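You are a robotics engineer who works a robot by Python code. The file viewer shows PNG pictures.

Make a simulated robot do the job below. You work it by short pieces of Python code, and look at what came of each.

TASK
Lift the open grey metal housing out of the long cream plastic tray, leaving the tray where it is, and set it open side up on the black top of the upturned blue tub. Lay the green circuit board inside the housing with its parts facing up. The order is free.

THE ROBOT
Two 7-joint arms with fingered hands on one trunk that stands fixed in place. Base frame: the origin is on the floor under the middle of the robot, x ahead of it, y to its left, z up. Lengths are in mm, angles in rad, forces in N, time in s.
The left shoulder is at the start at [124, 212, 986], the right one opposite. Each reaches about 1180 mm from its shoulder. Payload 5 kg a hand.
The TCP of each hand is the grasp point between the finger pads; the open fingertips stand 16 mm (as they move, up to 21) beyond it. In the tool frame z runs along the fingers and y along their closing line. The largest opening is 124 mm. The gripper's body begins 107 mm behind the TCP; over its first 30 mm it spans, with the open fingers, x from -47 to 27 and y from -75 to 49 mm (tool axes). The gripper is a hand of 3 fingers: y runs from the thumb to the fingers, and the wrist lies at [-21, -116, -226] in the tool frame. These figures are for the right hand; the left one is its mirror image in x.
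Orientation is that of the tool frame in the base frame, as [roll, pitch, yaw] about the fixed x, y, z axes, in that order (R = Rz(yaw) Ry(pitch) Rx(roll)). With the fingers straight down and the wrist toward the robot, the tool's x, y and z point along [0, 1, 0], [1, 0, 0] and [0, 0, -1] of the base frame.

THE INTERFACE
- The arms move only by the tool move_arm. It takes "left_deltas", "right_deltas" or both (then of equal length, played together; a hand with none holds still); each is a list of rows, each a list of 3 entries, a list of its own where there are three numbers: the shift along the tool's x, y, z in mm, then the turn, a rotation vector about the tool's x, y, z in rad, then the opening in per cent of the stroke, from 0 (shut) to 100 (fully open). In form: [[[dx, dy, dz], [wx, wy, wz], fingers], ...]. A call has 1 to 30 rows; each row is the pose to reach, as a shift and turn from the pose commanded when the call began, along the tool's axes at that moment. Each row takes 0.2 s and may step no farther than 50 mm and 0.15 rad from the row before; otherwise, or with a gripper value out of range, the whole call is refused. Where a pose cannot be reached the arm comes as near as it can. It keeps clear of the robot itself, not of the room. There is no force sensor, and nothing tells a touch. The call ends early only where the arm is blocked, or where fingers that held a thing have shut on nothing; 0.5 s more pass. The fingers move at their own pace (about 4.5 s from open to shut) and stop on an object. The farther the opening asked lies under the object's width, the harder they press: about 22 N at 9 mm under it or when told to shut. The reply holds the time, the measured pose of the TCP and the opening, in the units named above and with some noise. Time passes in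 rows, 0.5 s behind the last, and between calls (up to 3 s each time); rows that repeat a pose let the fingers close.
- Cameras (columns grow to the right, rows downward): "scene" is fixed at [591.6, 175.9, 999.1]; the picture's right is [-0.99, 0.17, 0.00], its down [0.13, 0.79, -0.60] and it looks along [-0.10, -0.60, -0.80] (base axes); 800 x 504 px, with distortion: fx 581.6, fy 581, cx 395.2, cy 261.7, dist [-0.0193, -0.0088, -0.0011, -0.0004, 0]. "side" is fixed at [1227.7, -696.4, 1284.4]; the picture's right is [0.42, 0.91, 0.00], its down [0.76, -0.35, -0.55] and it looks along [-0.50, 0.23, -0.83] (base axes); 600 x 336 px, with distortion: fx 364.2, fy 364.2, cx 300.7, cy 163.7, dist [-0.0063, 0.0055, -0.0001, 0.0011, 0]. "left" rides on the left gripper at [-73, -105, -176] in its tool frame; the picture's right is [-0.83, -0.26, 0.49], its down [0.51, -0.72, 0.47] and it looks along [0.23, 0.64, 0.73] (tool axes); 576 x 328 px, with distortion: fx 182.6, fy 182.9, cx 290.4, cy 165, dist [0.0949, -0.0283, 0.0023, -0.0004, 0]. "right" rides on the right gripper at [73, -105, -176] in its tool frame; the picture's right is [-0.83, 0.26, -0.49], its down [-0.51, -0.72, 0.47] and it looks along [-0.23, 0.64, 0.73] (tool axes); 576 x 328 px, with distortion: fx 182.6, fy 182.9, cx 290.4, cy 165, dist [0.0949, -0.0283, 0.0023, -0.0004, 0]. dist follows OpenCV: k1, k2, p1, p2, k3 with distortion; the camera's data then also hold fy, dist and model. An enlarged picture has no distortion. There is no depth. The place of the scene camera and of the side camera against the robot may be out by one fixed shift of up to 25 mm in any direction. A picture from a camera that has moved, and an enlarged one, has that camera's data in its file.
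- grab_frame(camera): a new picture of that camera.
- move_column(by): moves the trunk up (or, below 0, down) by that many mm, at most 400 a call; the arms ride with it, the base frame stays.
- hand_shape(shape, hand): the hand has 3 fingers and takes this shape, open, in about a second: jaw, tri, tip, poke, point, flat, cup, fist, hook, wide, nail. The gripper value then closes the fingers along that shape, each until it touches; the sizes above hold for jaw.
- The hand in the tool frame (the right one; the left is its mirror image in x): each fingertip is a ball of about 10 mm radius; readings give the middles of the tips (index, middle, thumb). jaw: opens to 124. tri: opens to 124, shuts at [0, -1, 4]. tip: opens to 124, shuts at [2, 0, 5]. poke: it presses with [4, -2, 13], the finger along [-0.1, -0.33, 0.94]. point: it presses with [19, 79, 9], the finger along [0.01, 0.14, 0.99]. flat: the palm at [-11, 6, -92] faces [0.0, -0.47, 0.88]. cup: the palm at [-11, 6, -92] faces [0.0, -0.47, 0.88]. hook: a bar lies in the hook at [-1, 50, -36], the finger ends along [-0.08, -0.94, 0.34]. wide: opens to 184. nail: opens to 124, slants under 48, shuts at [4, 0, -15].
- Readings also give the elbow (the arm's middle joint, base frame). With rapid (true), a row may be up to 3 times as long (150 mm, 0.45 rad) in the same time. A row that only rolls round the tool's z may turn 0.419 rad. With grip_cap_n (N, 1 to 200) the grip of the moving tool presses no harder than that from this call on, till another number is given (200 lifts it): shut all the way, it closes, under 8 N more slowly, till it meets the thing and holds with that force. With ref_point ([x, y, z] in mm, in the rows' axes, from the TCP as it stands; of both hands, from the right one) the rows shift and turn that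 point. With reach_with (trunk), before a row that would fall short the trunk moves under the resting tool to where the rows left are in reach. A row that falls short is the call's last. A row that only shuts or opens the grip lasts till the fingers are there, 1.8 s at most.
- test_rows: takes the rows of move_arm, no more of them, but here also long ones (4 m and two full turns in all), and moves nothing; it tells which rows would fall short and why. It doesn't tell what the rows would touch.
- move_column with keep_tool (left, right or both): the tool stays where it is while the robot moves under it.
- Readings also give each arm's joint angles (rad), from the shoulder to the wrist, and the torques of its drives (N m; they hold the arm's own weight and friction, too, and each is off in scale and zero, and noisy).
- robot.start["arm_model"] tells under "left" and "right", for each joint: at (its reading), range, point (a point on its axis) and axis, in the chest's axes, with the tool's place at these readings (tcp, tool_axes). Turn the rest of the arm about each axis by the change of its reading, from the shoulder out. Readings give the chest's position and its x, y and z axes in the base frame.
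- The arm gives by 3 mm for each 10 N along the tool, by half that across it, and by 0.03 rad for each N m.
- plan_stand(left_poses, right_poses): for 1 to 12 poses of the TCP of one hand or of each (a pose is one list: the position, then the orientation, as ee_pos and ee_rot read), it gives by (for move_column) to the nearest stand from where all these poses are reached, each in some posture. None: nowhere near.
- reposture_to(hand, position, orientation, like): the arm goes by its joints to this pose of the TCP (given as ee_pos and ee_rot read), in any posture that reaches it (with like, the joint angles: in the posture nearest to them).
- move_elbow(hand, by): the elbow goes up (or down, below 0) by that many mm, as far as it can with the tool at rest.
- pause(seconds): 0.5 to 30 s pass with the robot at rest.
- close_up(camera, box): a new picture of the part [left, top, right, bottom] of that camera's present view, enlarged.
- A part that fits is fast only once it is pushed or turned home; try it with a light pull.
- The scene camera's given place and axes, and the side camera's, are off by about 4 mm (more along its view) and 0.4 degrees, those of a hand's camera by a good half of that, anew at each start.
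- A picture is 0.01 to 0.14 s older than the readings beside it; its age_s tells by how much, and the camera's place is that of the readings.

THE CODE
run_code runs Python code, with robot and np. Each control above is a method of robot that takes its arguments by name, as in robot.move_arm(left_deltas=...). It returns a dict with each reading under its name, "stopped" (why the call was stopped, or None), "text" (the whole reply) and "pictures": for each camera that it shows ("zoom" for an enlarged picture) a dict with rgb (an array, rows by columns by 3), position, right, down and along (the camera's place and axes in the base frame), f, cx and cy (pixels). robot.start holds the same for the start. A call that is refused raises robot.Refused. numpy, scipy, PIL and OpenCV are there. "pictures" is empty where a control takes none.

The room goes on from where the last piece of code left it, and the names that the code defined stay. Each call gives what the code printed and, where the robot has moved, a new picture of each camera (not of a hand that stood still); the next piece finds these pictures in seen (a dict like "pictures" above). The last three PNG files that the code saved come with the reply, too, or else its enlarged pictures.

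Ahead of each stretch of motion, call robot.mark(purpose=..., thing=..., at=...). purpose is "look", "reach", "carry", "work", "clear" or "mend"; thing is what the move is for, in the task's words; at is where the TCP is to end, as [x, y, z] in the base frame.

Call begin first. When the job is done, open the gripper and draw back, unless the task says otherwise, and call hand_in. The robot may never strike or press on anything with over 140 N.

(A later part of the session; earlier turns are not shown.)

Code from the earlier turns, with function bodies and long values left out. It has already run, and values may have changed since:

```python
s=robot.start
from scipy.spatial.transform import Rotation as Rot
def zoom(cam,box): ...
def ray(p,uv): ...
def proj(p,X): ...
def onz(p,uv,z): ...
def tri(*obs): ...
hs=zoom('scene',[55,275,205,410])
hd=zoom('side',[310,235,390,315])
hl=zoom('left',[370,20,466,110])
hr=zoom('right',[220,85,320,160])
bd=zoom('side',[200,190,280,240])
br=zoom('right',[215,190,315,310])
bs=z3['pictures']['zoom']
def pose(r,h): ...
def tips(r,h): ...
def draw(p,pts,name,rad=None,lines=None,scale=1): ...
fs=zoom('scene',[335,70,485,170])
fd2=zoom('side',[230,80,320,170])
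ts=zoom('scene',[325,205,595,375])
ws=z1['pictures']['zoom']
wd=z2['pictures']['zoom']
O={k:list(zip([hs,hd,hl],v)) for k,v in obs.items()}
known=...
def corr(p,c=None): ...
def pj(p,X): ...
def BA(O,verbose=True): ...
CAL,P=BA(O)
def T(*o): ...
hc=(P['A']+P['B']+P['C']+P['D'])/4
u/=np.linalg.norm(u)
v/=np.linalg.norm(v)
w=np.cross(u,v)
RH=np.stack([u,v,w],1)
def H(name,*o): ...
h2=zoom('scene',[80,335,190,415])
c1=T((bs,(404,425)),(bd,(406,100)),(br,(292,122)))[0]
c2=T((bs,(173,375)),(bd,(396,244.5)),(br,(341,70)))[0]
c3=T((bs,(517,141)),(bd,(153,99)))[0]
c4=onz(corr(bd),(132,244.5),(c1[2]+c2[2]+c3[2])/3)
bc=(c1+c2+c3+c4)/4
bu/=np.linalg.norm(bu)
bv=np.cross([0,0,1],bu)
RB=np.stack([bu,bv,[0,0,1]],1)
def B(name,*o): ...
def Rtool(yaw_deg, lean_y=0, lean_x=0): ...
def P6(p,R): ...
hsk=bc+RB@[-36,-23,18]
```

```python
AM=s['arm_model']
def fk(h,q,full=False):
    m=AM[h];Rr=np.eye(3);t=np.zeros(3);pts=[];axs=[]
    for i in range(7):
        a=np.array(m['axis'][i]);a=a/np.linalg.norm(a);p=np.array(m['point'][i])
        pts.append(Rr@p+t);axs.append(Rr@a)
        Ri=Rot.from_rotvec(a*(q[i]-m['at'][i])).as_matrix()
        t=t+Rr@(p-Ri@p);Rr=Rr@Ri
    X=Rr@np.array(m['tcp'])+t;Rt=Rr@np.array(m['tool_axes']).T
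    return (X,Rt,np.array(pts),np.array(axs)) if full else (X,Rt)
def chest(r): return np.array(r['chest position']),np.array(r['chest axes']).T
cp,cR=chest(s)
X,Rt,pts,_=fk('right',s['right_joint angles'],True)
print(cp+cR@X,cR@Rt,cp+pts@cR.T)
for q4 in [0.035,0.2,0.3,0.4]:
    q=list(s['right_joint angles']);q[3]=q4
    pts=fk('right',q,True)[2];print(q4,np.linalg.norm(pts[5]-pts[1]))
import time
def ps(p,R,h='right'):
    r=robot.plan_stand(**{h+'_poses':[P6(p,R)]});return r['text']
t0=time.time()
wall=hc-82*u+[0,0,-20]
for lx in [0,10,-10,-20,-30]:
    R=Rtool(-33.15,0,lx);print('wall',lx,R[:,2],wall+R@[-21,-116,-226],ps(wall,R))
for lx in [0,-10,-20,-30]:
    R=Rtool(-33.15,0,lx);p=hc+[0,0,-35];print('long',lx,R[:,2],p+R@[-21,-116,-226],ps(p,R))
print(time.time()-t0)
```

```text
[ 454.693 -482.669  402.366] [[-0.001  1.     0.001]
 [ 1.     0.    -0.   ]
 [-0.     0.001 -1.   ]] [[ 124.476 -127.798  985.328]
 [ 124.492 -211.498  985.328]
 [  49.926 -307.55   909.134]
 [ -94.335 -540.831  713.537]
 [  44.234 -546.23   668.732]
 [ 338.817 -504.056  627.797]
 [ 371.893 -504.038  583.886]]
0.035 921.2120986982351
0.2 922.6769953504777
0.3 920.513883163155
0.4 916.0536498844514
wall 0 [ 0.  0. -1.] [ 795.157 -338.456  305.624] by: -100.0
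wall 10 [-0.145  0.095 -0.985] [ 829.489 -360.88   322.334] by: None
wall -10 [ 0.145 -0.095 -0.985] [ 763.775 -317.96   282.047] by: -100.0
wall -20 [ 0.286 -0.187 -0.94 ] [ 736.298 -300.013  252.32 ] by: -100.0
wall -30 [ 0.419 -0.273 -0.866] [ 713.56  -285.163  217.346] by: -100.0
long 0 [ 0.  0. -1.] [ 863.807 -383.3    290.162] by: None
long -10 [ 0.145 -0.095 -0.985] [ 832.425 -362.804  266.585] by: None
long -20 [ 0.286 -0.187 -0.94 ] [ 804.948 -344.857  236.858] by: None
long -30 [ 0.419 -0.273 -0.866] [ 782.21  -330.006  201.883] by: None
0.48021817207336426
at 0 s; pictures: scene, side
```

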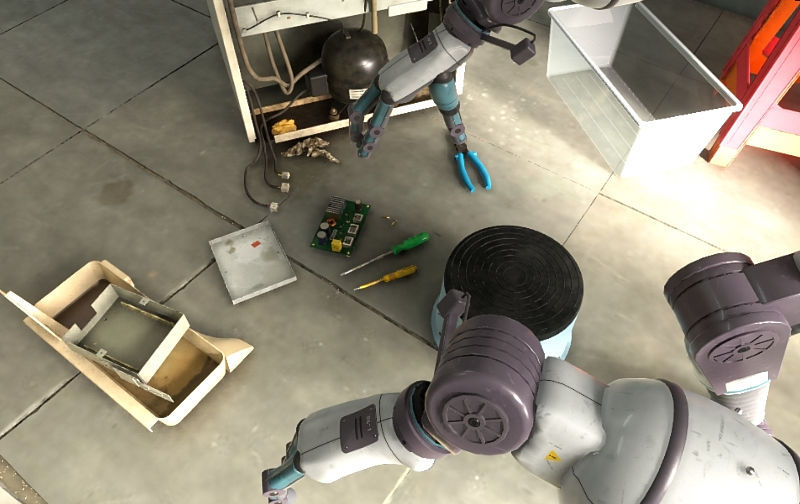

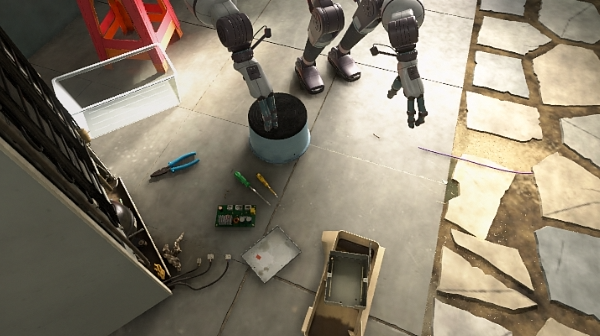

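```python
def reach_lim(z,y,R):
    lo,hi=300,1200
    for i in range(10):
        m=(lo+hi)/2;wr=np.array([m,y,z]);t=ps(wr-R@[-21,-116,-226],R)
        if 'None' in t: hi=m
        else: lo=m;best=t
    return lo,best
for z,y in [(200,-300),(300,-300),(400,-300),(550,-300),(700,-300),(300,-500)]:
    print(z,y,reach_lim(z,y,Rtool(-10,0,-20)))
def rows_for(p0,R0,poses):
    return [[(R0.T@(np.array(p)-p0)).tolist(),Rot.from_matrix(R0.T@R).as_rotvec().tolist(),float(g)] for p,R,g in poses]
p0,R0=pose(s,'right')
for ly in [-10,-20,-30,-40]:
    R=Rtool(56.85,ly);p=hc+np.array([0,0,-35])-8*u
    print(ly,robot.test_rows(right_deltas=rows_for(p0,R0,[(p,R,100)]))['text'])
for lx in [0,-10]:
    R=Rtool(-33.15,0,lx);p=hc+[0,0,-35]
    print('long',lx,robot.test_rows(right_deltas=rows_for(p0,R0,[(p,R,100)]))['text'])
print('wall',robot.test_rows(right_deltas=rows_for(p0,R0,[(wall,Rtool(-33.15),100)]))['text'])
```

```text
200 -300 (706.0546875, 'by: -100.0')
300 -300 (809.765625, 'by: -100.0')
400 -300 (886.23046875, 'by: -100.0')
550 -300 (964.453125, 'by: -100.0')
700 -300 (1009.27734375, 'by: -100.0')
300 -500 (750.0, 'by: -100.0')
-10 right hand would fall short: row 1 (row 1: the arm is stretched; short by 154.0 mm and 0.244 rad; no clear posture reaches the last pose from here; with reach_with the robot looks for a place from which the rows are in reach)
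right fingertips at the last pose, as now bent (base frame): [[997.0, -361.0, 58.0], [1019.0, -373.0, 61.0], [926.0, -485.0, 62.0]]
-20 right hand would fall short: row 1 (row 1: the arm is stretched; short by 135.0 mm and 0.227 rad; the last pose is in reach with the trunk moved by -150.0 mm; with reach_with the robot looks for a place from which the rows are in reach)
right fingertips at the last pose, as now bent (base frame): [[998.0, -361.0, 57.0], [1019.0, -373.0, 64.0], [927.0, -485.0, 62.0]]
-30 right hand would fall short: row 1 (row 1: the arm is stretched; short by 119.0 mm and 0.209 rad; the last pose is in reach with the trunk moved by -150.0 mm; with reach_with the robot looks for a place from which the rows are in reach)
right fingertips at the last pose, as now bent (base frame): [[999.0, -362.0, 56.0], [1018.0, -373.0, 67.0], [927.0, -485.0, 62.0]]
-40 right hand would fall short: row 1 (row 1: the arm is stretched; short by 109.0 mm and 0.209 rad; the last pose is in reach with the trunk moved by -150.0 mm; with reach_with the robot looks for a place from which the rows are in reach)
right fingertips at the last pose, as now bent (base frame): [[1000.0, -363.0, 55.0], [1018.0, -373.0, 70.0], [927.0, -486.0, 62.0]]
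long 0 right hand would fall short: row 1 (row 1: the arm is stretched; short by 113.0 mm and 0.105 rad; the last pose is in reach with the trunk moved by -150.0 mm; with reach_with the robot looks for a place from which the rows are in reach)
right fingertips at the last pose, as now bent (base frame): [[1036.0, -460.0, 60.0], [1024.0, -482.0, 59.0], [912.0, -390.0, 62.0]]
long -10 right hand would fall short: row 1 (row 1: the arm is stretched; short by 105.0 mm and 0.105 rad; the last pose is in reach with the trunk moved by -100.0 mm; with reach_with the robot looks for a place from which the rows are in reach)
right fingertips at the last pose, as now bent (base frame): [[1036.0, -460.0, 72.0], [1023.0, -481.0, 71.0], [913.0, -390.0, 49.0]]
wall right hand would fall short: row 1 (row 1: the arm is stretched; short by 44.0 mm and 0.052 rad; the last pose is in reach with the trunk moved by -150.0 mm; with reach_with the robot looks for a place from which the rows are in reach)
right fingertips at the last pose, as now bent (base frame): [[968.0, -415.0, 75.0], [955.0, -437.0, 74.0], [843.0, -345.0, 77.0]]
at 0 s; pictures: scene, side
```

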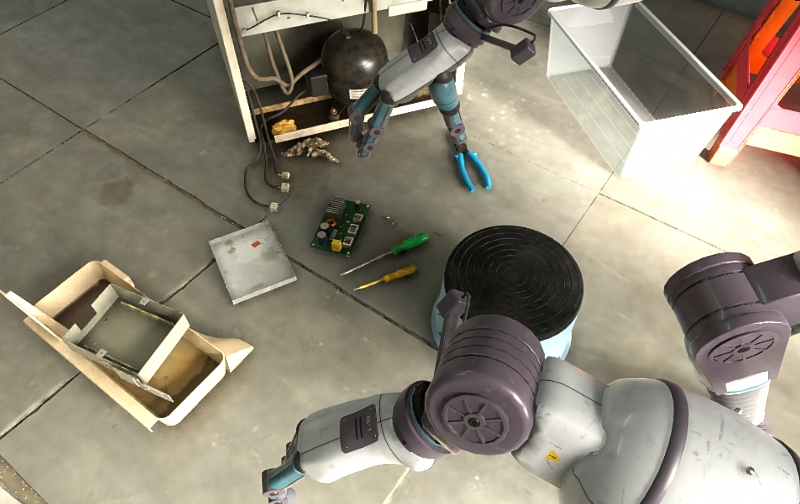

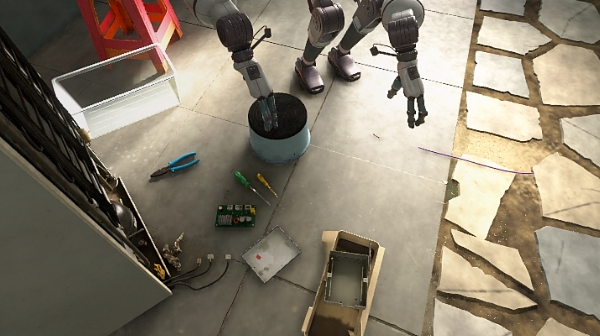

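```python
SC=dict(s['pictures']['scene']);SC['cam']='scene';SC=corr(SC)
SD=dict(s['pictures']['side']);SD['cam']='side';SD=corr(SD)
print('stool leg',onz(SC,(718,165),0),onz(SD,(163,74),0),onz(SD,(105,60),0),onz(SD,(180,40),0))
print('drawer',tri((SC,(741,107)),(SD,(158,44))),tri((SC,(641,123)),(SD,(176,74))),tri((SC,(549,10)),(SD,(72,114))))
print('fridge',onz(SC,(252,142),0),onz(SC,(462,100),0),onz(SD,(172,293),0))
print('feet',onz(SD,(316,92),0),onz(SD,(355,80),0))
a=zoom('side',[60,0,260,120]);b=zoom('side',[250,0,450,130])
```

```text
stool leg [-368.499 -729.315   -0.   ] [-339.491 -753.932    0.   ] [ -573.683 -1005.425     0.   ] [-565.852 -607.765    0.   ]
drawer (array([-330.028, -722.734,  182.958]), [np.float64(2.4468492008247487), np.float64(2.4468492008247997)]) (array([ -80.611, -696.461,  193.579]), [np.float64(0.5721851057515444), np.float64(0.5721851057515923)]) (array([  -18.307, -1123.061,   208.45 ]), [np.float64(3.0470630128118654), np.float64(3.0470630128118574)])
fridge [ 755.266 -995.999    0.   ] [  194.859 -1074.25     -0.   ] [ 745.297 -975.701    0.   ]
feet [ 102.115 -107.993    0.   ] [110.3  104.52   0.  ]
at 0 s; pictures: 119_zoom.png, 120_zoom.png
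```

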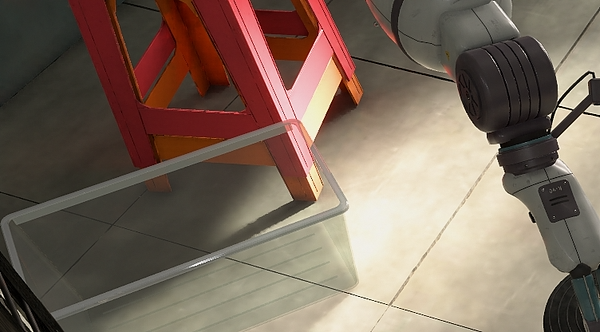

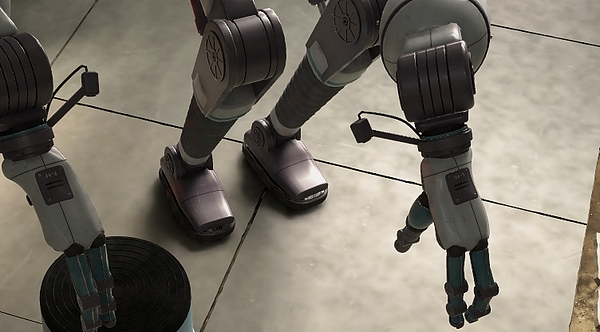

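```python
robot.mark(purpose='reach',thing='open grey metal housing',at=[972,-429,62])
r=robot.move_column(by=-165)
print(r['text'])
```

```text
time: 2.6
left_ee_pos: [600.4, -38.1, 176.2]
left_ee_rot: [-3.14, -0.001, 1.573]
left_opening: 123.5
left_shape: jaw
left_fingertips: [[-9.3, 71.8, 4.2], [16.2, 70.8, 5.3], [0.2, -72.2, 2.5]]
left_joint angles: [0.794, 0.234, -0.764, 1.967, -0.323, -1.325, 0.824]
left_joint torques: [13.94, -4.81, 3.92, 15.03, -0.78, 0.98, 0.03]
left_elbow: [178.1, 298.8, 349.0]
right_ee_pos: [453.6, -482.7, 238.5]
right_ee_rot: [-3.14, 0.002, 1.572]
right_opening: 124.1
right_shape: jaw
right_fingertips: [[9.6, 70.8, 4.2], [-15.9, 71.7, 5.0], [-0.4, -71.6, 2.0]]
right_joint angles: [-0.101, 0.75, 0.398, 2.178, 0.63, -0.705, 0.244]
right_joint torques: [-6.08, 16.36, 11.17, 12.79, 0.14, 1.16, -0.19]
right_elbow: [-87.7, -550.2, 591.5]
trunk travel left (down, up): [-14.0, 550.0]
chest position: [156.3, -0.1, 834.5]
chest axes: [[0.6733, 0.0, -0.7394], [0.0, 1.0, 0.0], [0.7394, 0.0, 0.6733]]
at 3 s; pictures: scene, right, left, side
```

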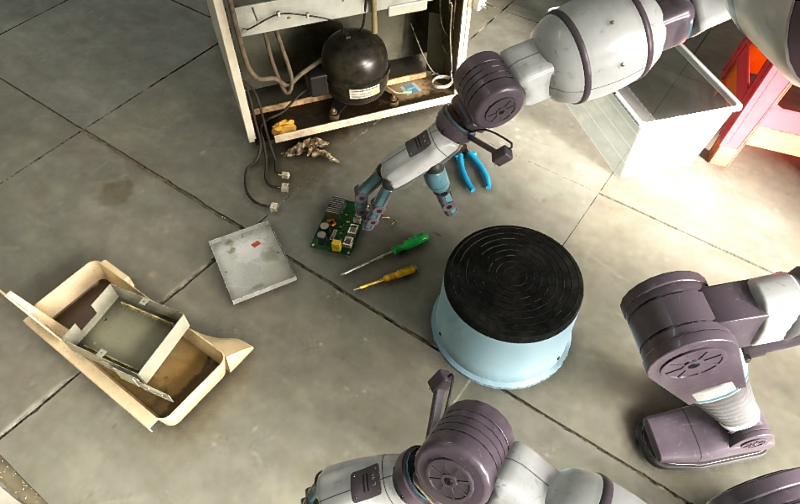

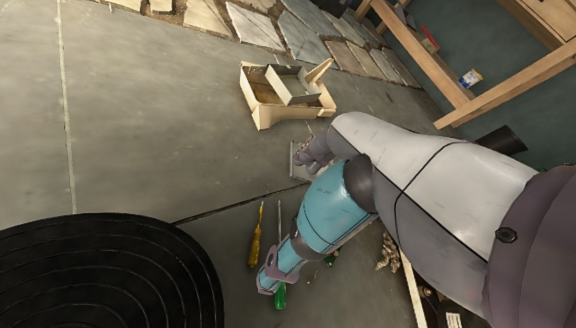

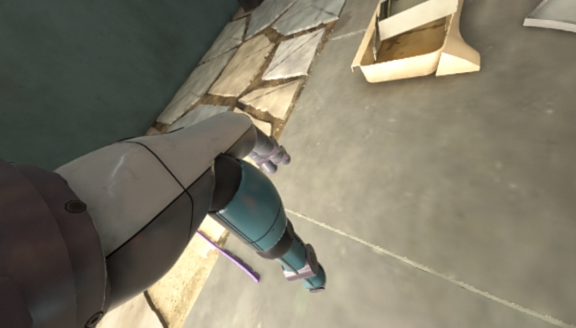

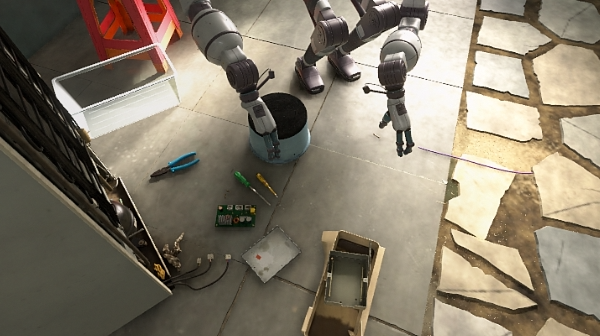

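```python
from scipy.interpolate import CubicSpline, PchipInterpolator
from scipy.spatial.transform import Slerp
def Z(cam,box):
    p=zoom(cam,box);p['cam']=cam;return p
def onplane(p,uv,X0,n):
    o,d=ray(p,uv);return o+d*((X0-o)@n)/(d@n)
h2['cam']='scene'
for uv,vv in [((176,157),66),((262,207),71),((415,276),71),((280,205),66),((315,272),71)]:
    print((onplane(corr(h2),uv,hc+v*vv,v)-hc)@RH)
def bez(ctrl,t):
    c=[np.array(a,float) for a in ctrl]
    while len(c)>1: c=[(1-t)*c[i]+t*c[i+1] for i in range(len(c)-1)]
    return c[0]
def path(ctrl,R0,R1,g0,g1,n,rot_span=(0,1),g_span=(0,1),ease=0.25):
    tt=np.linspace(0,1,400);pts=np.array([bez(ctrl,t) for t in tt]);L=np.r_[0,np.cumsum(np.linalg.norm(np.diff(pts,axis=0),axis=1))]
    vel=np.minimum(1,np.minimum(tt,1-tt)/ease)+0.08;S=np.r_[0,np.cumsum((vel[1:]+vel[:-1])/2)];S/=S[-1]
    sl=Slerp([0,1],Rot.from_matrix([R0,R1]));out=[]
    for i in range(1,n+1):
        f=np.interp(i/n,tt,S);t=np.interp(f*L[-1],L,tt) if L[-1]>0 else f
        fr=np.clip((f-rot_span[0])/(rot_span[1]-rot_span[0]),0,1);fg=np.clip((i/n-g_span[0])/(g_span[1]-g_span[0]),0,1)
        out.append((bez(ctrl,t),sl(fr).as_matrix(),g0+(g1-g0)*fg))
    return out
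CMD=[np.array([454.,-483,238.3]),Rtool(0),100.]
def steps(poses):
    pp=[CMD[0]]+[a[0] for a in poses];RR=[CMD[1]]+[a[1] for a in poses]
    return max(np.linalg.norm(pp[i+1]-pp[i]) for i in range(len(poses))),max(Rot.from_matrix(RR[i].T@RR[i+1]).magnitude() for i in range(len(poses)))
def test(poses): print(steps(poses),robot.test_rows(right_deltas=rows_for(CMD[0],CMD[1],poses))['text'])
def go(poses,**kw):
    global r
    r=robot.move_arm(right_deltas=rows_for(CMD[0],CMD[1],poses),**kw)
    CMD[:]=[np.array(poses[-1][0],float),poses[-1][1],poses[-1][2]]
    p,R=pose(r,'right')
    print('\n'.join(l for l in r['text'].split('\n') if not l.startswith('left_')));print('stopped',r['stopped'],'err',p-CMD[0],Rot.from_matrix(R@CMD[1].T).as_rotvec())
    return r
Rg=Rtool(56.85,-24)
pg=hc-3*u;pg[2]=79
test([(pg+[0,0,70]-15*u,Rg,85),(pg,Rg,85),(pg+12*Rg[:,2],Rg,85),(pg+20*Rg[:,2],Rg,85)])
for yaw in [-25,0,20,57]:
    test([(pg+[0,0,70]-15*u,Rg,85),(pg,Rg,85),(pg+[0,0,100],Rg,85),([288,-380,260],Rtool(yaw,-24),85),([288,-380,180],Rtool(yaw,-24),85)])
t2=Z('scene',[425,215,595,395]);t3=Z('right',[0,190,240,328]);t4=Z('side',[240,85,320,170])
```

```text
[  6.183  66.    -16.111]
[-32.373  71.     -6.748]
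[-83.965  71.     -6.13 ]
[-29.467  66.    -16.815]
[-31.631  71.    -46.673]
(np.float64(515.1390730010379), 1.0701787297455032) every row is in reach
right fingertips at the last pose, as now bent (base frame): [[1010.0, -369.0, 53.0], [1030.0, -381.0, 62.0], [938.0, -493.0, 58.0]]
Traceback (most recent call last):
  File "code15", line 40, in <module>
    test([(pg+[0,0,70]-15*u,Rg,85),(pg,Rg,85),(pg+[0,0,100],Rg,85),([288,-380,260],Rtool(yaw,-24),85),([288,-380,180],Rtool(yaw,-24),85)])
    ~~~~^^^^^^^^^^^^^^^^^^^^^^^^^^^^^^^^^^^^^^^^^^^^^^^^^^^^^^^^^^^^^^^^^^^^^^^^^^^^^^^^^^^^^^^^^^^^^^^^^^^^^^^^^^^^^^^^^^^^^^^^^^^^^^^^^^
  File "code15", line 28, in test
    def test(poses): print(steps(poses),robot.test_rows(right_deltas=rows_for(CMD[0],CMD[1],poses))['text'])
                           ~~~~~^^^^^^^
  File "code15", line 27, in steps
    return max(np.linalg.norm(pp[i+1]-pp[i]) for i in range(len(poses))),max(Rot.from_matrix(RR[i].T@RR[i+1]).magnitude() for i in range(len(poses)))
           ~~~^^^^^^^^^^^^^^^^^^^^^^^^^^^^^^^^^^^^^^^^^^^^^^^^^^^^^^^^^^
  File "code15", line 27, in <genexpr>
    return max(np.linalg.norm(pp[i+1]-pp[i]) for i in range(len(poses))),max(Rot.from_matrix(RR[i].T@RR[i+1]).magnitude() for i in range(len(poses)))
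                              ~~~~~~~^~~~~~
TypeError: unsupported operand type(s) for -: 'list' and 'list'
at 3 s; pictures: scene, side
```

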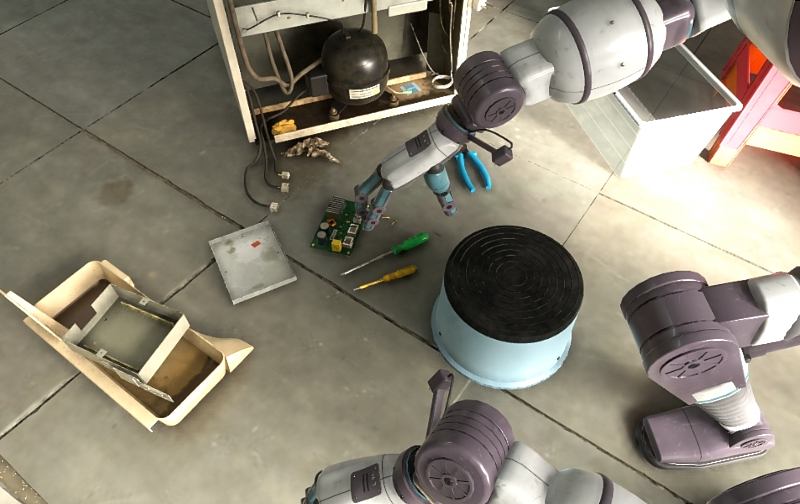

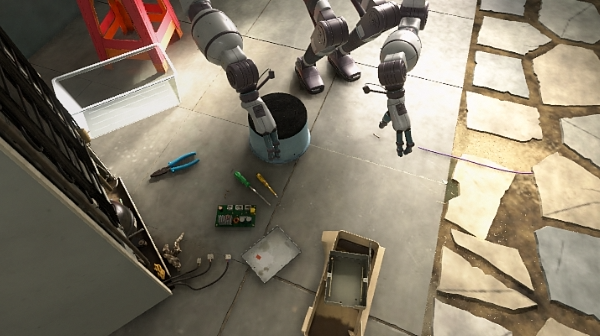

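```python
A_=np.array
for yaw in [-25,0,20,57]:
    test([(pg+[0,0,70]-15*u,Rg,85),(pg,Rg,85),(pg+[0,0,100],Rg,85),(A_([288,-380,260]),Rtool(yaw,-24),85),(A_([288,-380,180]),Rtool(yaw,-24),85)])
for ly in [-14,-17,-20]:
    R=Rtool(56.85,ly);test([(pg+[0,0,70]-15*u,R,85),(pg+5*u+8*R[:,2],R,85)])
t2=Z('scene',[425,215,595,395]);t3=Z('right',[0,190,240,328]);t4=Z('side',[240,85,320,170])
```

```text
(np.float64(688.3343729558961), 1.4285519927573591) right hand would fall short: row 4 (row 4: joint 4 at its end (1 is at the shoulder); short by 7.0 mm and 0.017 rad; another posture of the arm reaches the last pose; with reach_with the robot looks for a place from which the rows are in reach)
right fingertips at the last pose, as now bent (base frame): [[355.0, -404.0, 172.0], [346.0, -426.0, 181.0], [222.0, -351.0, 178.0]]
(np.float64(688.3343729558961), 1.0701787297455032) every row is in reach
right fingertips at the last pose, as now bent (base frame): [[359.0, -374.0, 172.0], [360.0, -397.0, 181.0], [216.0, -381.0, 178.0]]
(np.float64(688.3343729558961), 1.0701787297455032) every row is in reach
right fingertips at the last pose, as now bent (base frame): [[352.0, -350.0, 172.0], [361.0, -371.0, 181.0], [220.0, -406.0, 178.0]]
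(np.float64(688.3343729558961), 1.0701787297455032) every row is in reach
right fingertips at the last pose, as now bent (base frame): [[321.0, -317.0, 172.0], [341.0, -329.0, 181.0], [249.0, -441.0, 178.0]]
(np.float64(515.1390730010379), 1.0194212418690003) right hand would fall short: row 2 (row 2: the arm is stretched; short by 16.0 mm and 0.0 rad; no clear posture reaches the last pose from here; with reach_with the robot looks for a place from which the rows are in reach)
right fingertips at the last pose, as now bent (base frame): [[1008.0, -368.0, 65.0], [1029.0, -380.0, 70.0], [937.0, -492.0, 69.0]]
(np.float64(515.1390730010379), 1.0320757693859381) right hand would fall short: row 2 (row 2: the arm is stretched; short by 5.0 mm and 0.0 rad; no clear posture reaches the last pose from here; with reach_with the robot looks for a place from which the rows are in reach)
right fingertips at the last pose, as now bent (base frame): [[1008.0, -368.0, 64.0], [1029.0, -380.0, 71.0], [937.0, -492.0, 69.0]]
(np.float64(515.1390730010379), 1.0469780468047134) every row is in reach
right fingertips at the last pose, as now bent (base frame): [[1009.0, -368.0, 64.0], [1030.0, -381.0, 72.0], [938.0, -492.0, 69.0]]
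at 3 s; pictures: scene, side, 132_zoom.png, 133_zoom.png, 134_zoom.png
```

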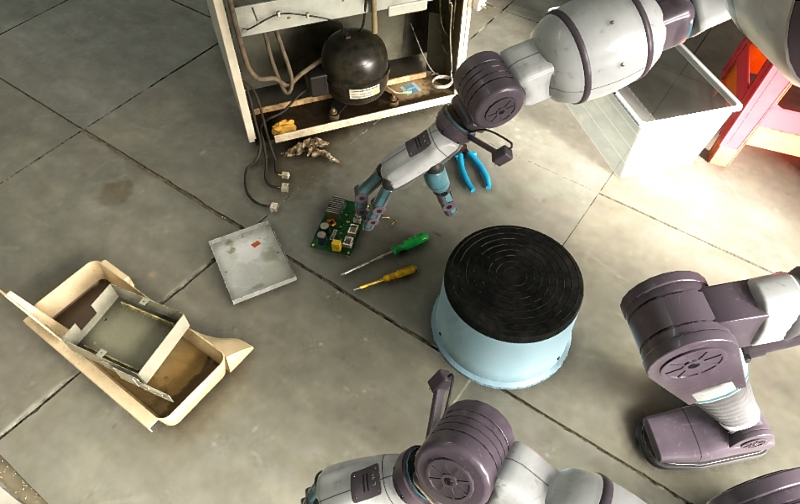

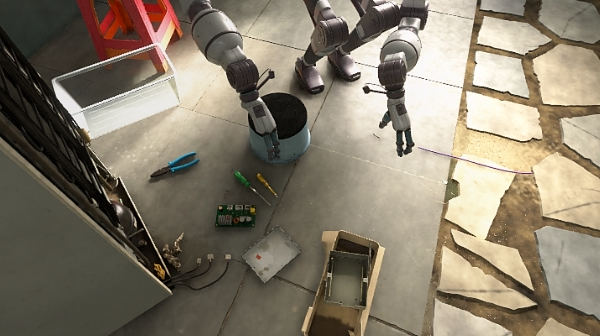

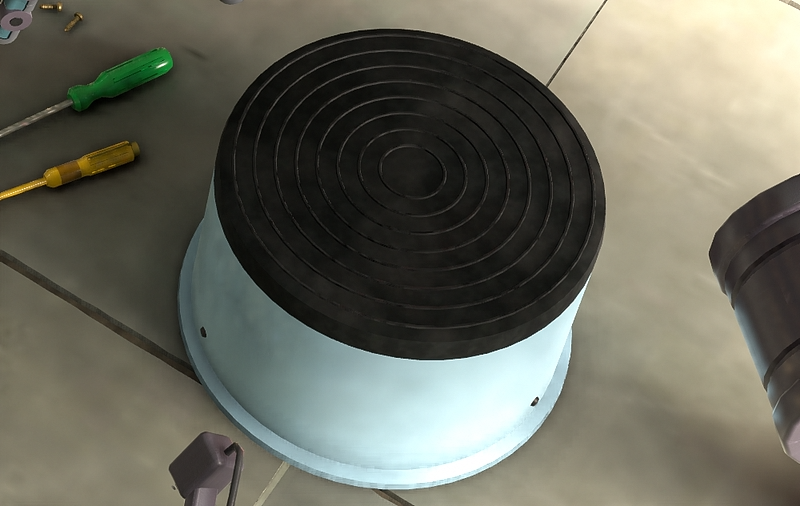

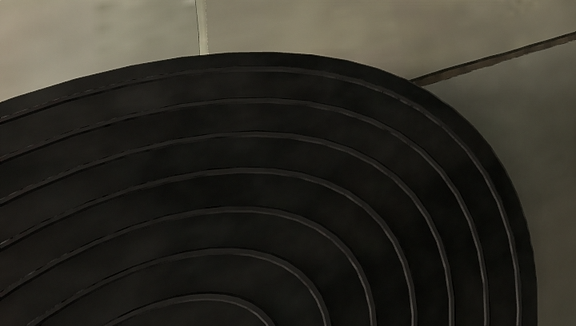

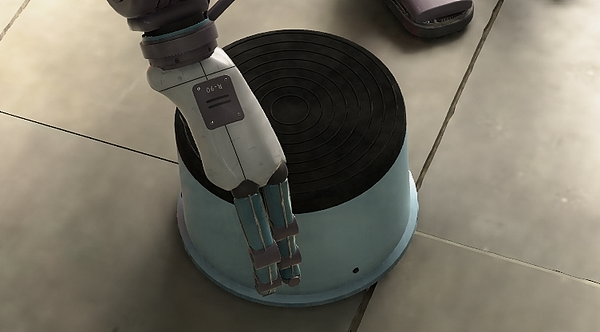

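```python
print(T((t2,(412,172)),(t4,(290.5,110))))
Rg=Rtool(56.85,-23)
pre=pg+[0,0,62]-8*u
pp=path([CMD[0],CMD[0]+[250,30,10],pre+[0,0,80]-30*u,pre],CMD[1],Rg,100,86,17,rot_span=(0,0.92),g_span=(0.3,0.9))
test(pp)
robot.mark(purpose='reach',thing='open grey metal housing',at=[float(a) for a in pg])
r=robot.hand_shape(shape='wide',hand='right');print(r['right_fingertips'],r['right_opening'])
go(pp)
print((tips(r,'right')-hc)@RH)
```

```text
(array([ 284.369, -378.505,  163.117]), array([0.6, 0.6]))
(np.float64(41.40330013287876), 0.08852510612997647) every row is in reach
right fingertips at the last pose, as now bent (base frame): [[996.0, -360.0, 133.0], [1016.0, -372.0, 142.0], [924.0, -484.0, 139.0]]
[[9.4, 100.6, -18.2], [-15.4, 97.4, -15.1], [-0.7, -101.8, -17.2]] 175.0
time: 7.5
right_ee_pos: [963.6, -423.1, 140.0]
right_ee_rot: [-3.141, 0.401, 2.563]
right_opening: 159.1
right_shape: wide
right_fingertips: [[8.7, 88.2, -7.7], [-15.5, 88.6, -6.7], [-0.1, -89.7, -7.6]]
right_joint angles: [1.433, 0.593, -0.606, 0.888, 1.354, -0.688, -1.429]
right_joint torques: [34.04, 18.59, 9.78, 12.34, 1.11, 0.63, -0.13]
right_elbow: [423.7, -460.8, 500.9]
right joints allow a turn about the tool's z of: [1.571, -0.873]
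trunk travel left (down, up): [-14.0, 550.0]
chest position: [156.3, 0.9, 836.3]
chest axes: [[0.6733, 0.0, -0.7394], [-0.0001, 1.0, -0.0001], [0.7394, 0.0001, 0.6733]]
stopped None err [ 0.399  0.035 -1.045] [-0.     0.001 -0.   ]
[[-21.935  88.735  43.79 ]
 [  0.688  89.191  52.441]
 [-13.846 -89.139  48.421]]
at 7 s; pictures: scene, right, side
```

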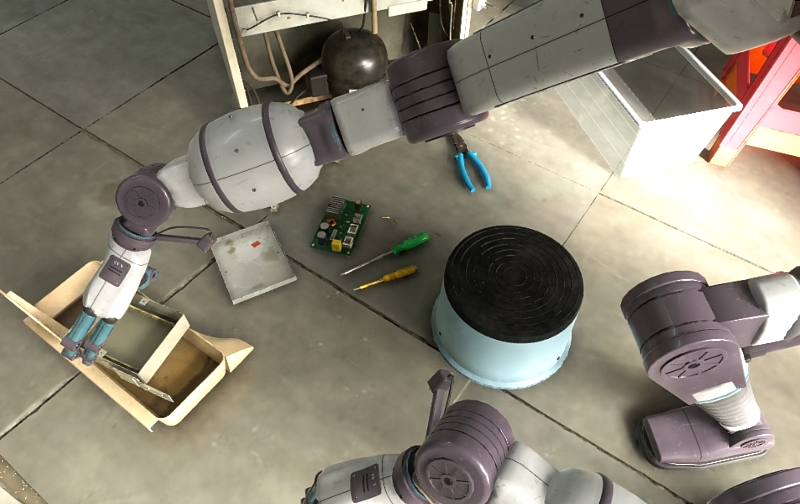

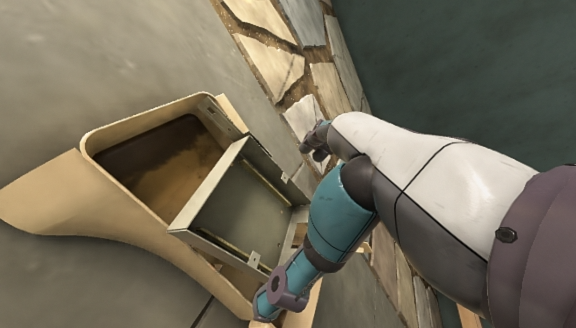

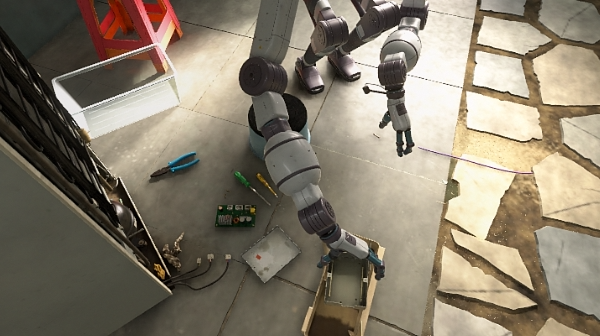

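```python
def boxl(c,R,lo,hi):
    L=[]
    for ax in range(3):
        o=[i for i in range(3) if i!=ax]
        for a in (lo[o[0]],hi[o[0]]):
            for b in (lo[o[1]],hi[o[1]]):
                p=np.zeros(3);p[o[0]]=a;p[o[1]]=b;q=p.copy();p[ax]=lo[ax];q[ax]=hi[ax];L.append((c+R@p,c+R@q))
    return L
HL=boxl(hc,RH,[-82.4,-64.2,-41],[82.4,64.2,0])
g1=Z('right',[130,90,370,328]);g2=Z('scene',[40,230,210,410]);g3=Z('side',[300,215,400,315])
for p,n in [(g1,'a'),(g2,'b'),(g3,'c')]: draw(corr(p),tips(r,'right'),n+'.png',10,HL,scale=2 if n!='b' else 1.5)
```

```text
at 7 s; pictures: a.png, b.png, c.png
```

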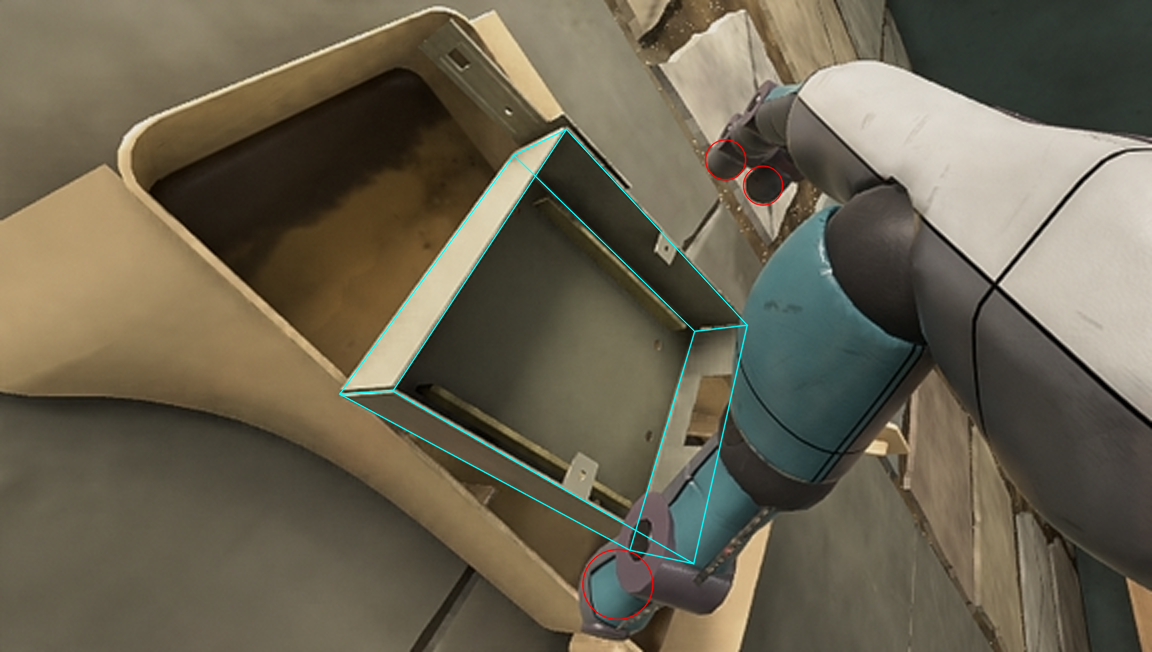

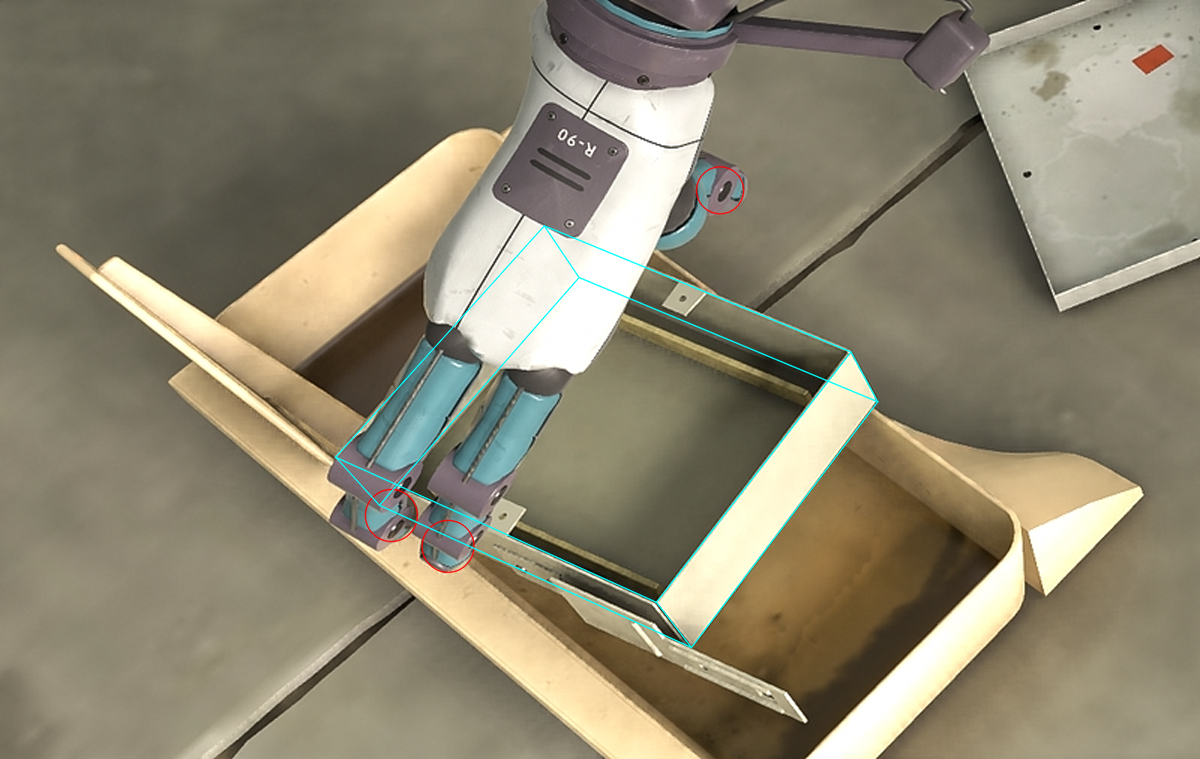

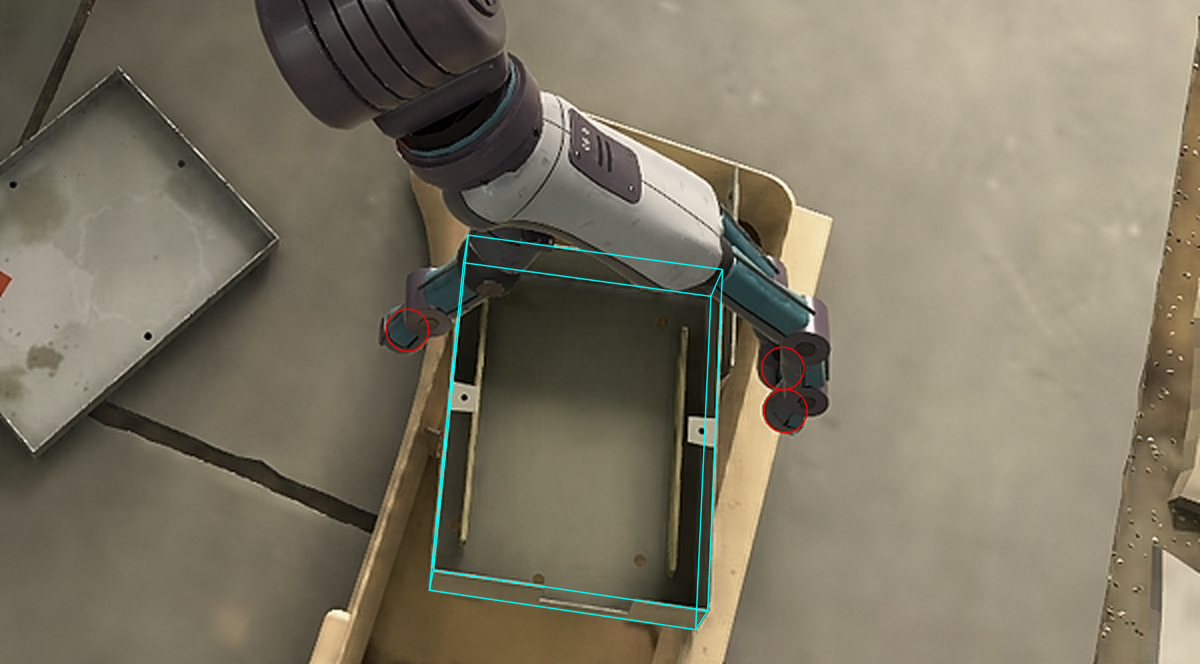

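```python
def intool(rr,X):
    p,R=pose(rr,'right');return (X-p)@R
def toolplane(rr,pic,uv,x):
    p,R=pose(rr,'right');return intool(rr,onplane(corr(pic),uv,p+R[:,0]*x,R[:,0]))
X,e=T((g1,(321,265)),(g2,(483,126.5)));print('thumb IP 159',intool(r,X),e,toolplane(r,g3,(215,161.5),-12))
print('thumb MP 159',toolplane(r,g3,(245,144),-14))
print('mid PIP 159',toolplane(r,g3,(403,174),-35),'DIP',toolplane(r,g3,(404,201),-30))
X,e=T((fs,(641,311)),(br,(303,195)));print('thumb IP 124',intool(s,X),e)
print('thumb MP 124',toolplane(s,fs,(613,216),14))
print('index PIP 124',toolplane(s,fs,(233,315),24),'DIP',toolplane(s,fs,(198,394),21),'MCP',toolplane(s,fs,(285,135),18))
print('mid PIP 124',toolplane(s,fs,(131,244),-10),'DIP',toolplane(s,fs,(132,341),-7))
```

```text
thumb IP 159 [  9.181 -80.01  -35.998] [0.5 0.5] [-12.    -79.303 -27.469]
thumb MP 159 [-14.    -54.333 -58.53 ]
mid PIP 159 [-35.     86.147 -71.45 ] DIP [-30.     94.415 -30.956]
thumb IP 124 [ 12.667 -66.368 -21.   ] [0.2 0.2]
thumb MP 124 [ 14.    -54.491 -57.751]
index PIP 124 [ 24.     54.164 -45.623] DIP [ 21.     64.402 -15.7  ] MCP [ 18.     38.332 -99.134]
mid PIP 124 [-10.     78.179 -45.964] DIP [ -7.     79.858 -13.39 ]
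at 7 s; pictures: none, as the robot has not moved
```

```python
pg=hc.copy();pg[2]=82
pp=path([CMD[0],pg+[0,0,25],pg],Rg,Rg,86,81,6)
pp+=[(pg,Rg,58)]
test(pp)
go(pp)
print((tips(r,'right')-hc)@RH)
g1=Z('right',[130,90,370,328]);g2=Z('scene',[40,230,210,410]);g3=Z('side',[300,215,400,315])
for p,n in [(g1,'a'),(g2,'b'),(g3,'c')]: draw(corr(p),tips(r,'right'),n+'.png',10,HL,scale=2 if n!='b' else 1.5)
```

```text
(np.float64(13.074888854484747), 1.9002303233248928e-16) every row is in reach
right fingertips at the last pose, as now bent (base frame): [[1011.0, -349.0, 84.0], [1030.0, -361.0, 94.0], [921.0, -503.0, 89.0]]
time: 10.3
right_ee_pos: [972.9, -428.5, 85.1]
right_ee_rot: [3.14, 0.401, 2.562]
right_opening: 131.3
right_shape: wide
right_fingertips: [[7.6, 78.7, 1.2], [-16.0, 71.6, 3.3], [-0.9, -80.0, -1.2]]
right_joint angles: [1.497, 0.468, -0.539, 0.586, 1.463, -0.667, -1.728]
right_joint torques: [33.32, 15.41, 5.82, 10.87, 0.71, 0.38, -0.28]
right_elbow: [463.8, -412.1, 496.1]
right joints allow a turn about the tool's z of: [0.524, -0.175]
trunk travel left (down, up): [-14.0, 550.0]
chest position: [155.9, 1.0, 836.3]
chest axes: [[0.6736, -0.0002, -0.7391], [0.0, 1.0, -0.0002], [0.7391, 0.0002, 0.6736]]
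stopped None err [0.49  0.651 3.1  ] [ 0.001 -0.    -0.   ]
[[ -6.347  79.403 -18.565]
 [ 16.157  72.332 -11.124]
 [  0.459 -79.27  -12.211]]
at 10 s; pictures: scene, right, side, a.png, b.png, c.png
```

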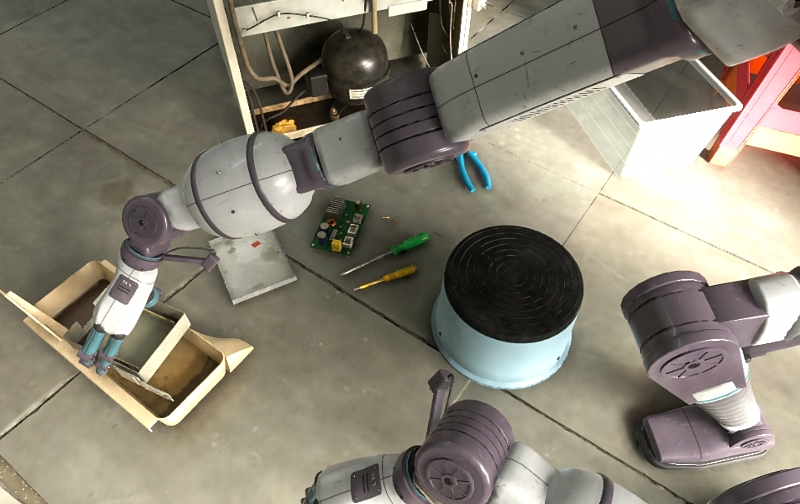

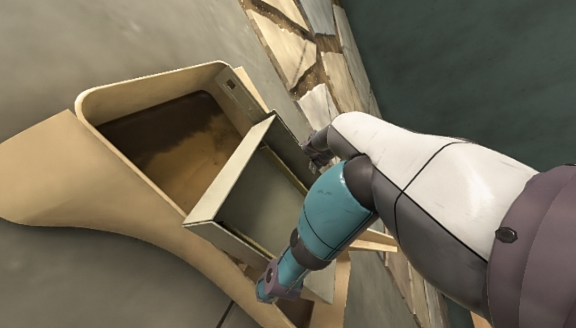

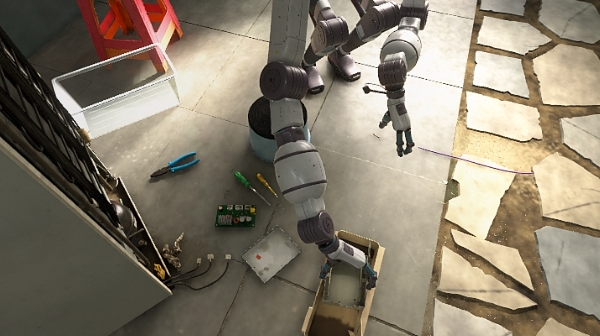

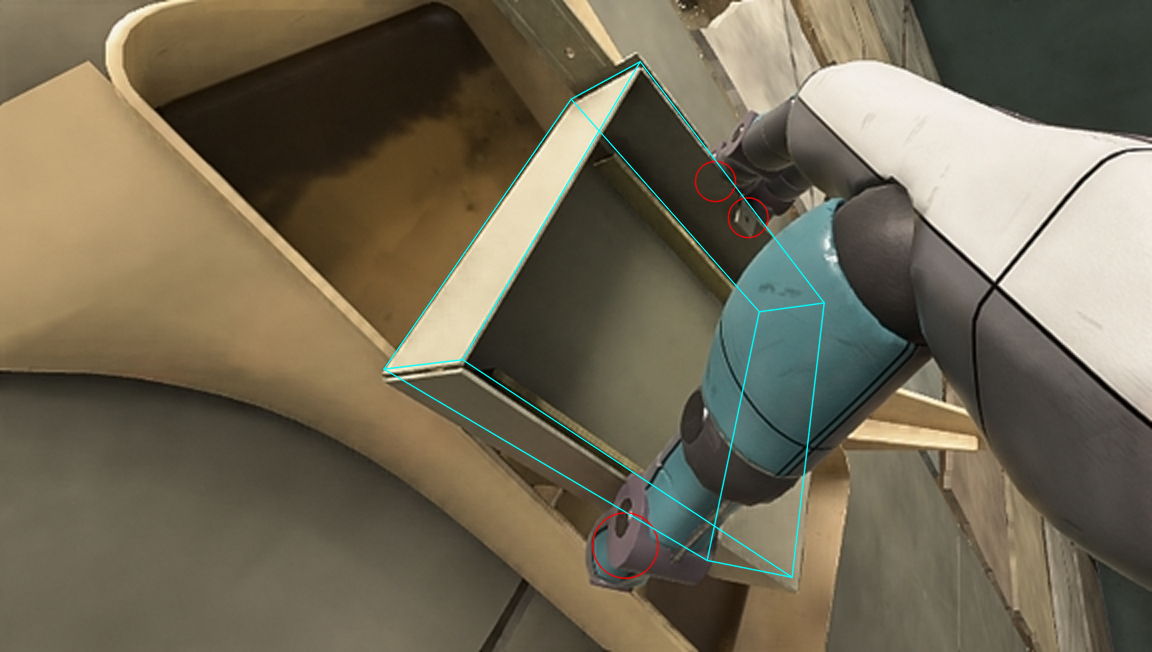

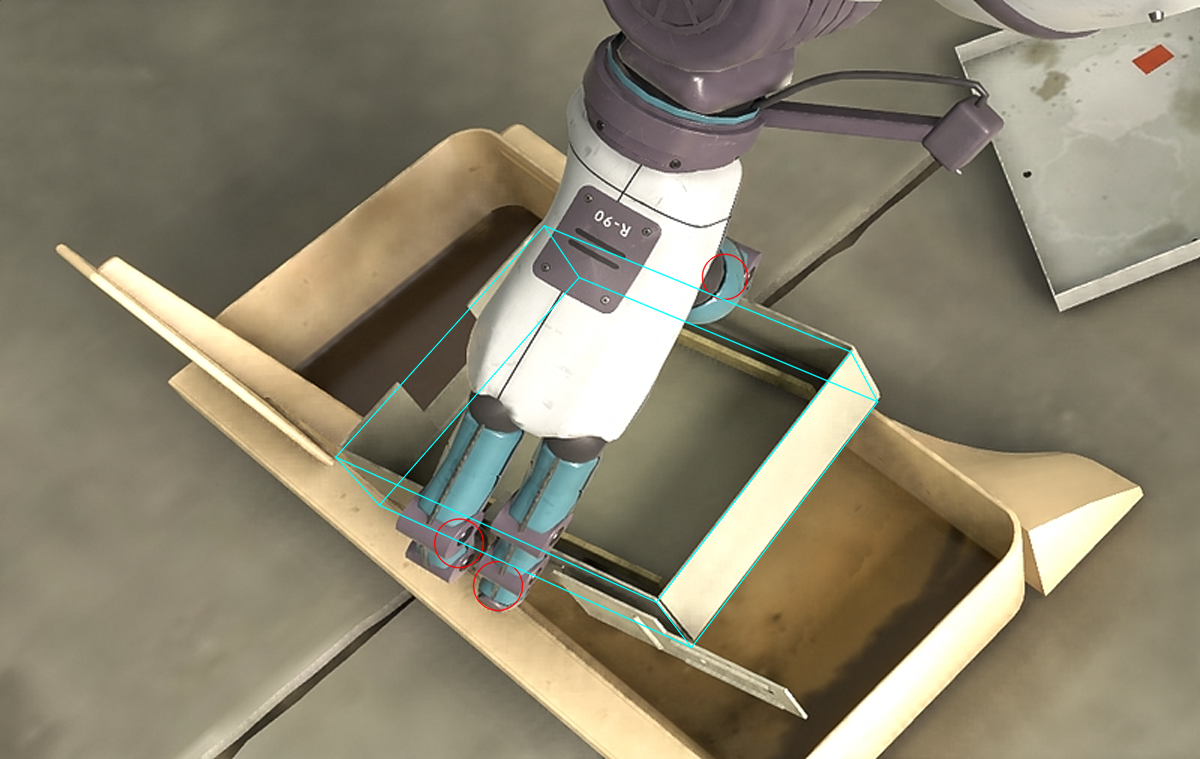

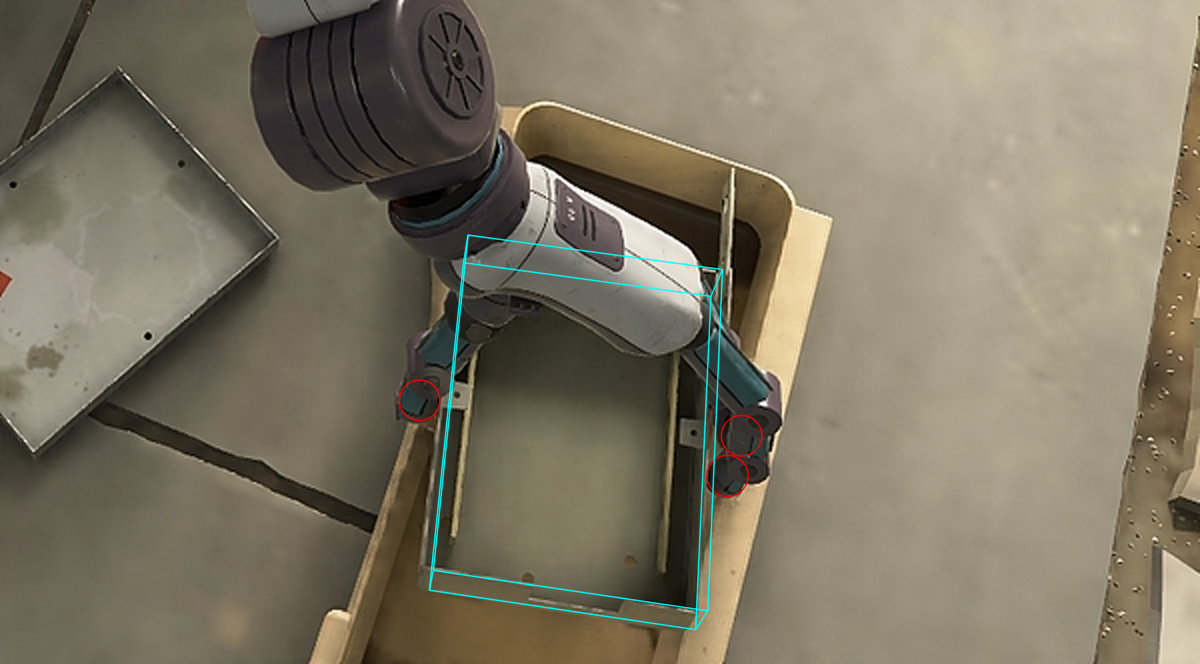

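```python
tub=np.array([284.4,-378.4,163.4])
robot.mark(purpose='carry',thing='open grey metal housing',at=[284,-378,191])
r_grip=r;g1_grip=g1
pp=path([CMD[0],CMD[0]+[0,0,35]],Rg,Rg,58,58,5)
go(pp)
g1=Z('right',[130,90,370,328]);g2=Z('scene',[40,230,210,410]);g3=Z('left',[340,0,490,90])
HL2=[(a+[0,0,30],b+[0,0,30]) for a,b in HL]
for p,n in [(g1,'a'),(g2,'b'),(g3,'c')]: draw(corr(p),tips(r,'right'),n+'.png',10,HL2,scale=2 if n!='b' else 1.5)
```

```text
time: 11.9
right_ee_pos: [971.6, -427.9, 115.7]
right_ee_rot: [-3.141, 0.401, 2.563]
right_opening: 118.4
right_shape: wide
right_fingertips: [[8.6, 74.9, 1.6], [-14.4, 73.9, 4.7], [1.0, -72.8, 0.8]]
right_joint angles: [1.464, 0.532, -0.567, 0.75, 1.391, -0.684, -1.562]
right_joint torques: [37.27, 18.76, 9.98, 13.48, 1.32, 0.67, -0.16]
right_elbow: [443.1, -437.5, 500.3]
right joints allow a turn about the tool's z of: [1.571, -0.524]
trunk travel left (down, up): [-14.0, 550.0]
chest position: [156.6, 0.7, 836.2]
chest axes: [[0.673, 0.0, -0.7397], [0.0001, 1.0, 0.0001], [0.7397, -0.0001, 0.673]]
stopped None err [-0.81   1.251 -1.3  ] [-0.     0.001 -0.   ]
at 12 s; pictures: scene, right, side, a.png, b.png, c.png
```

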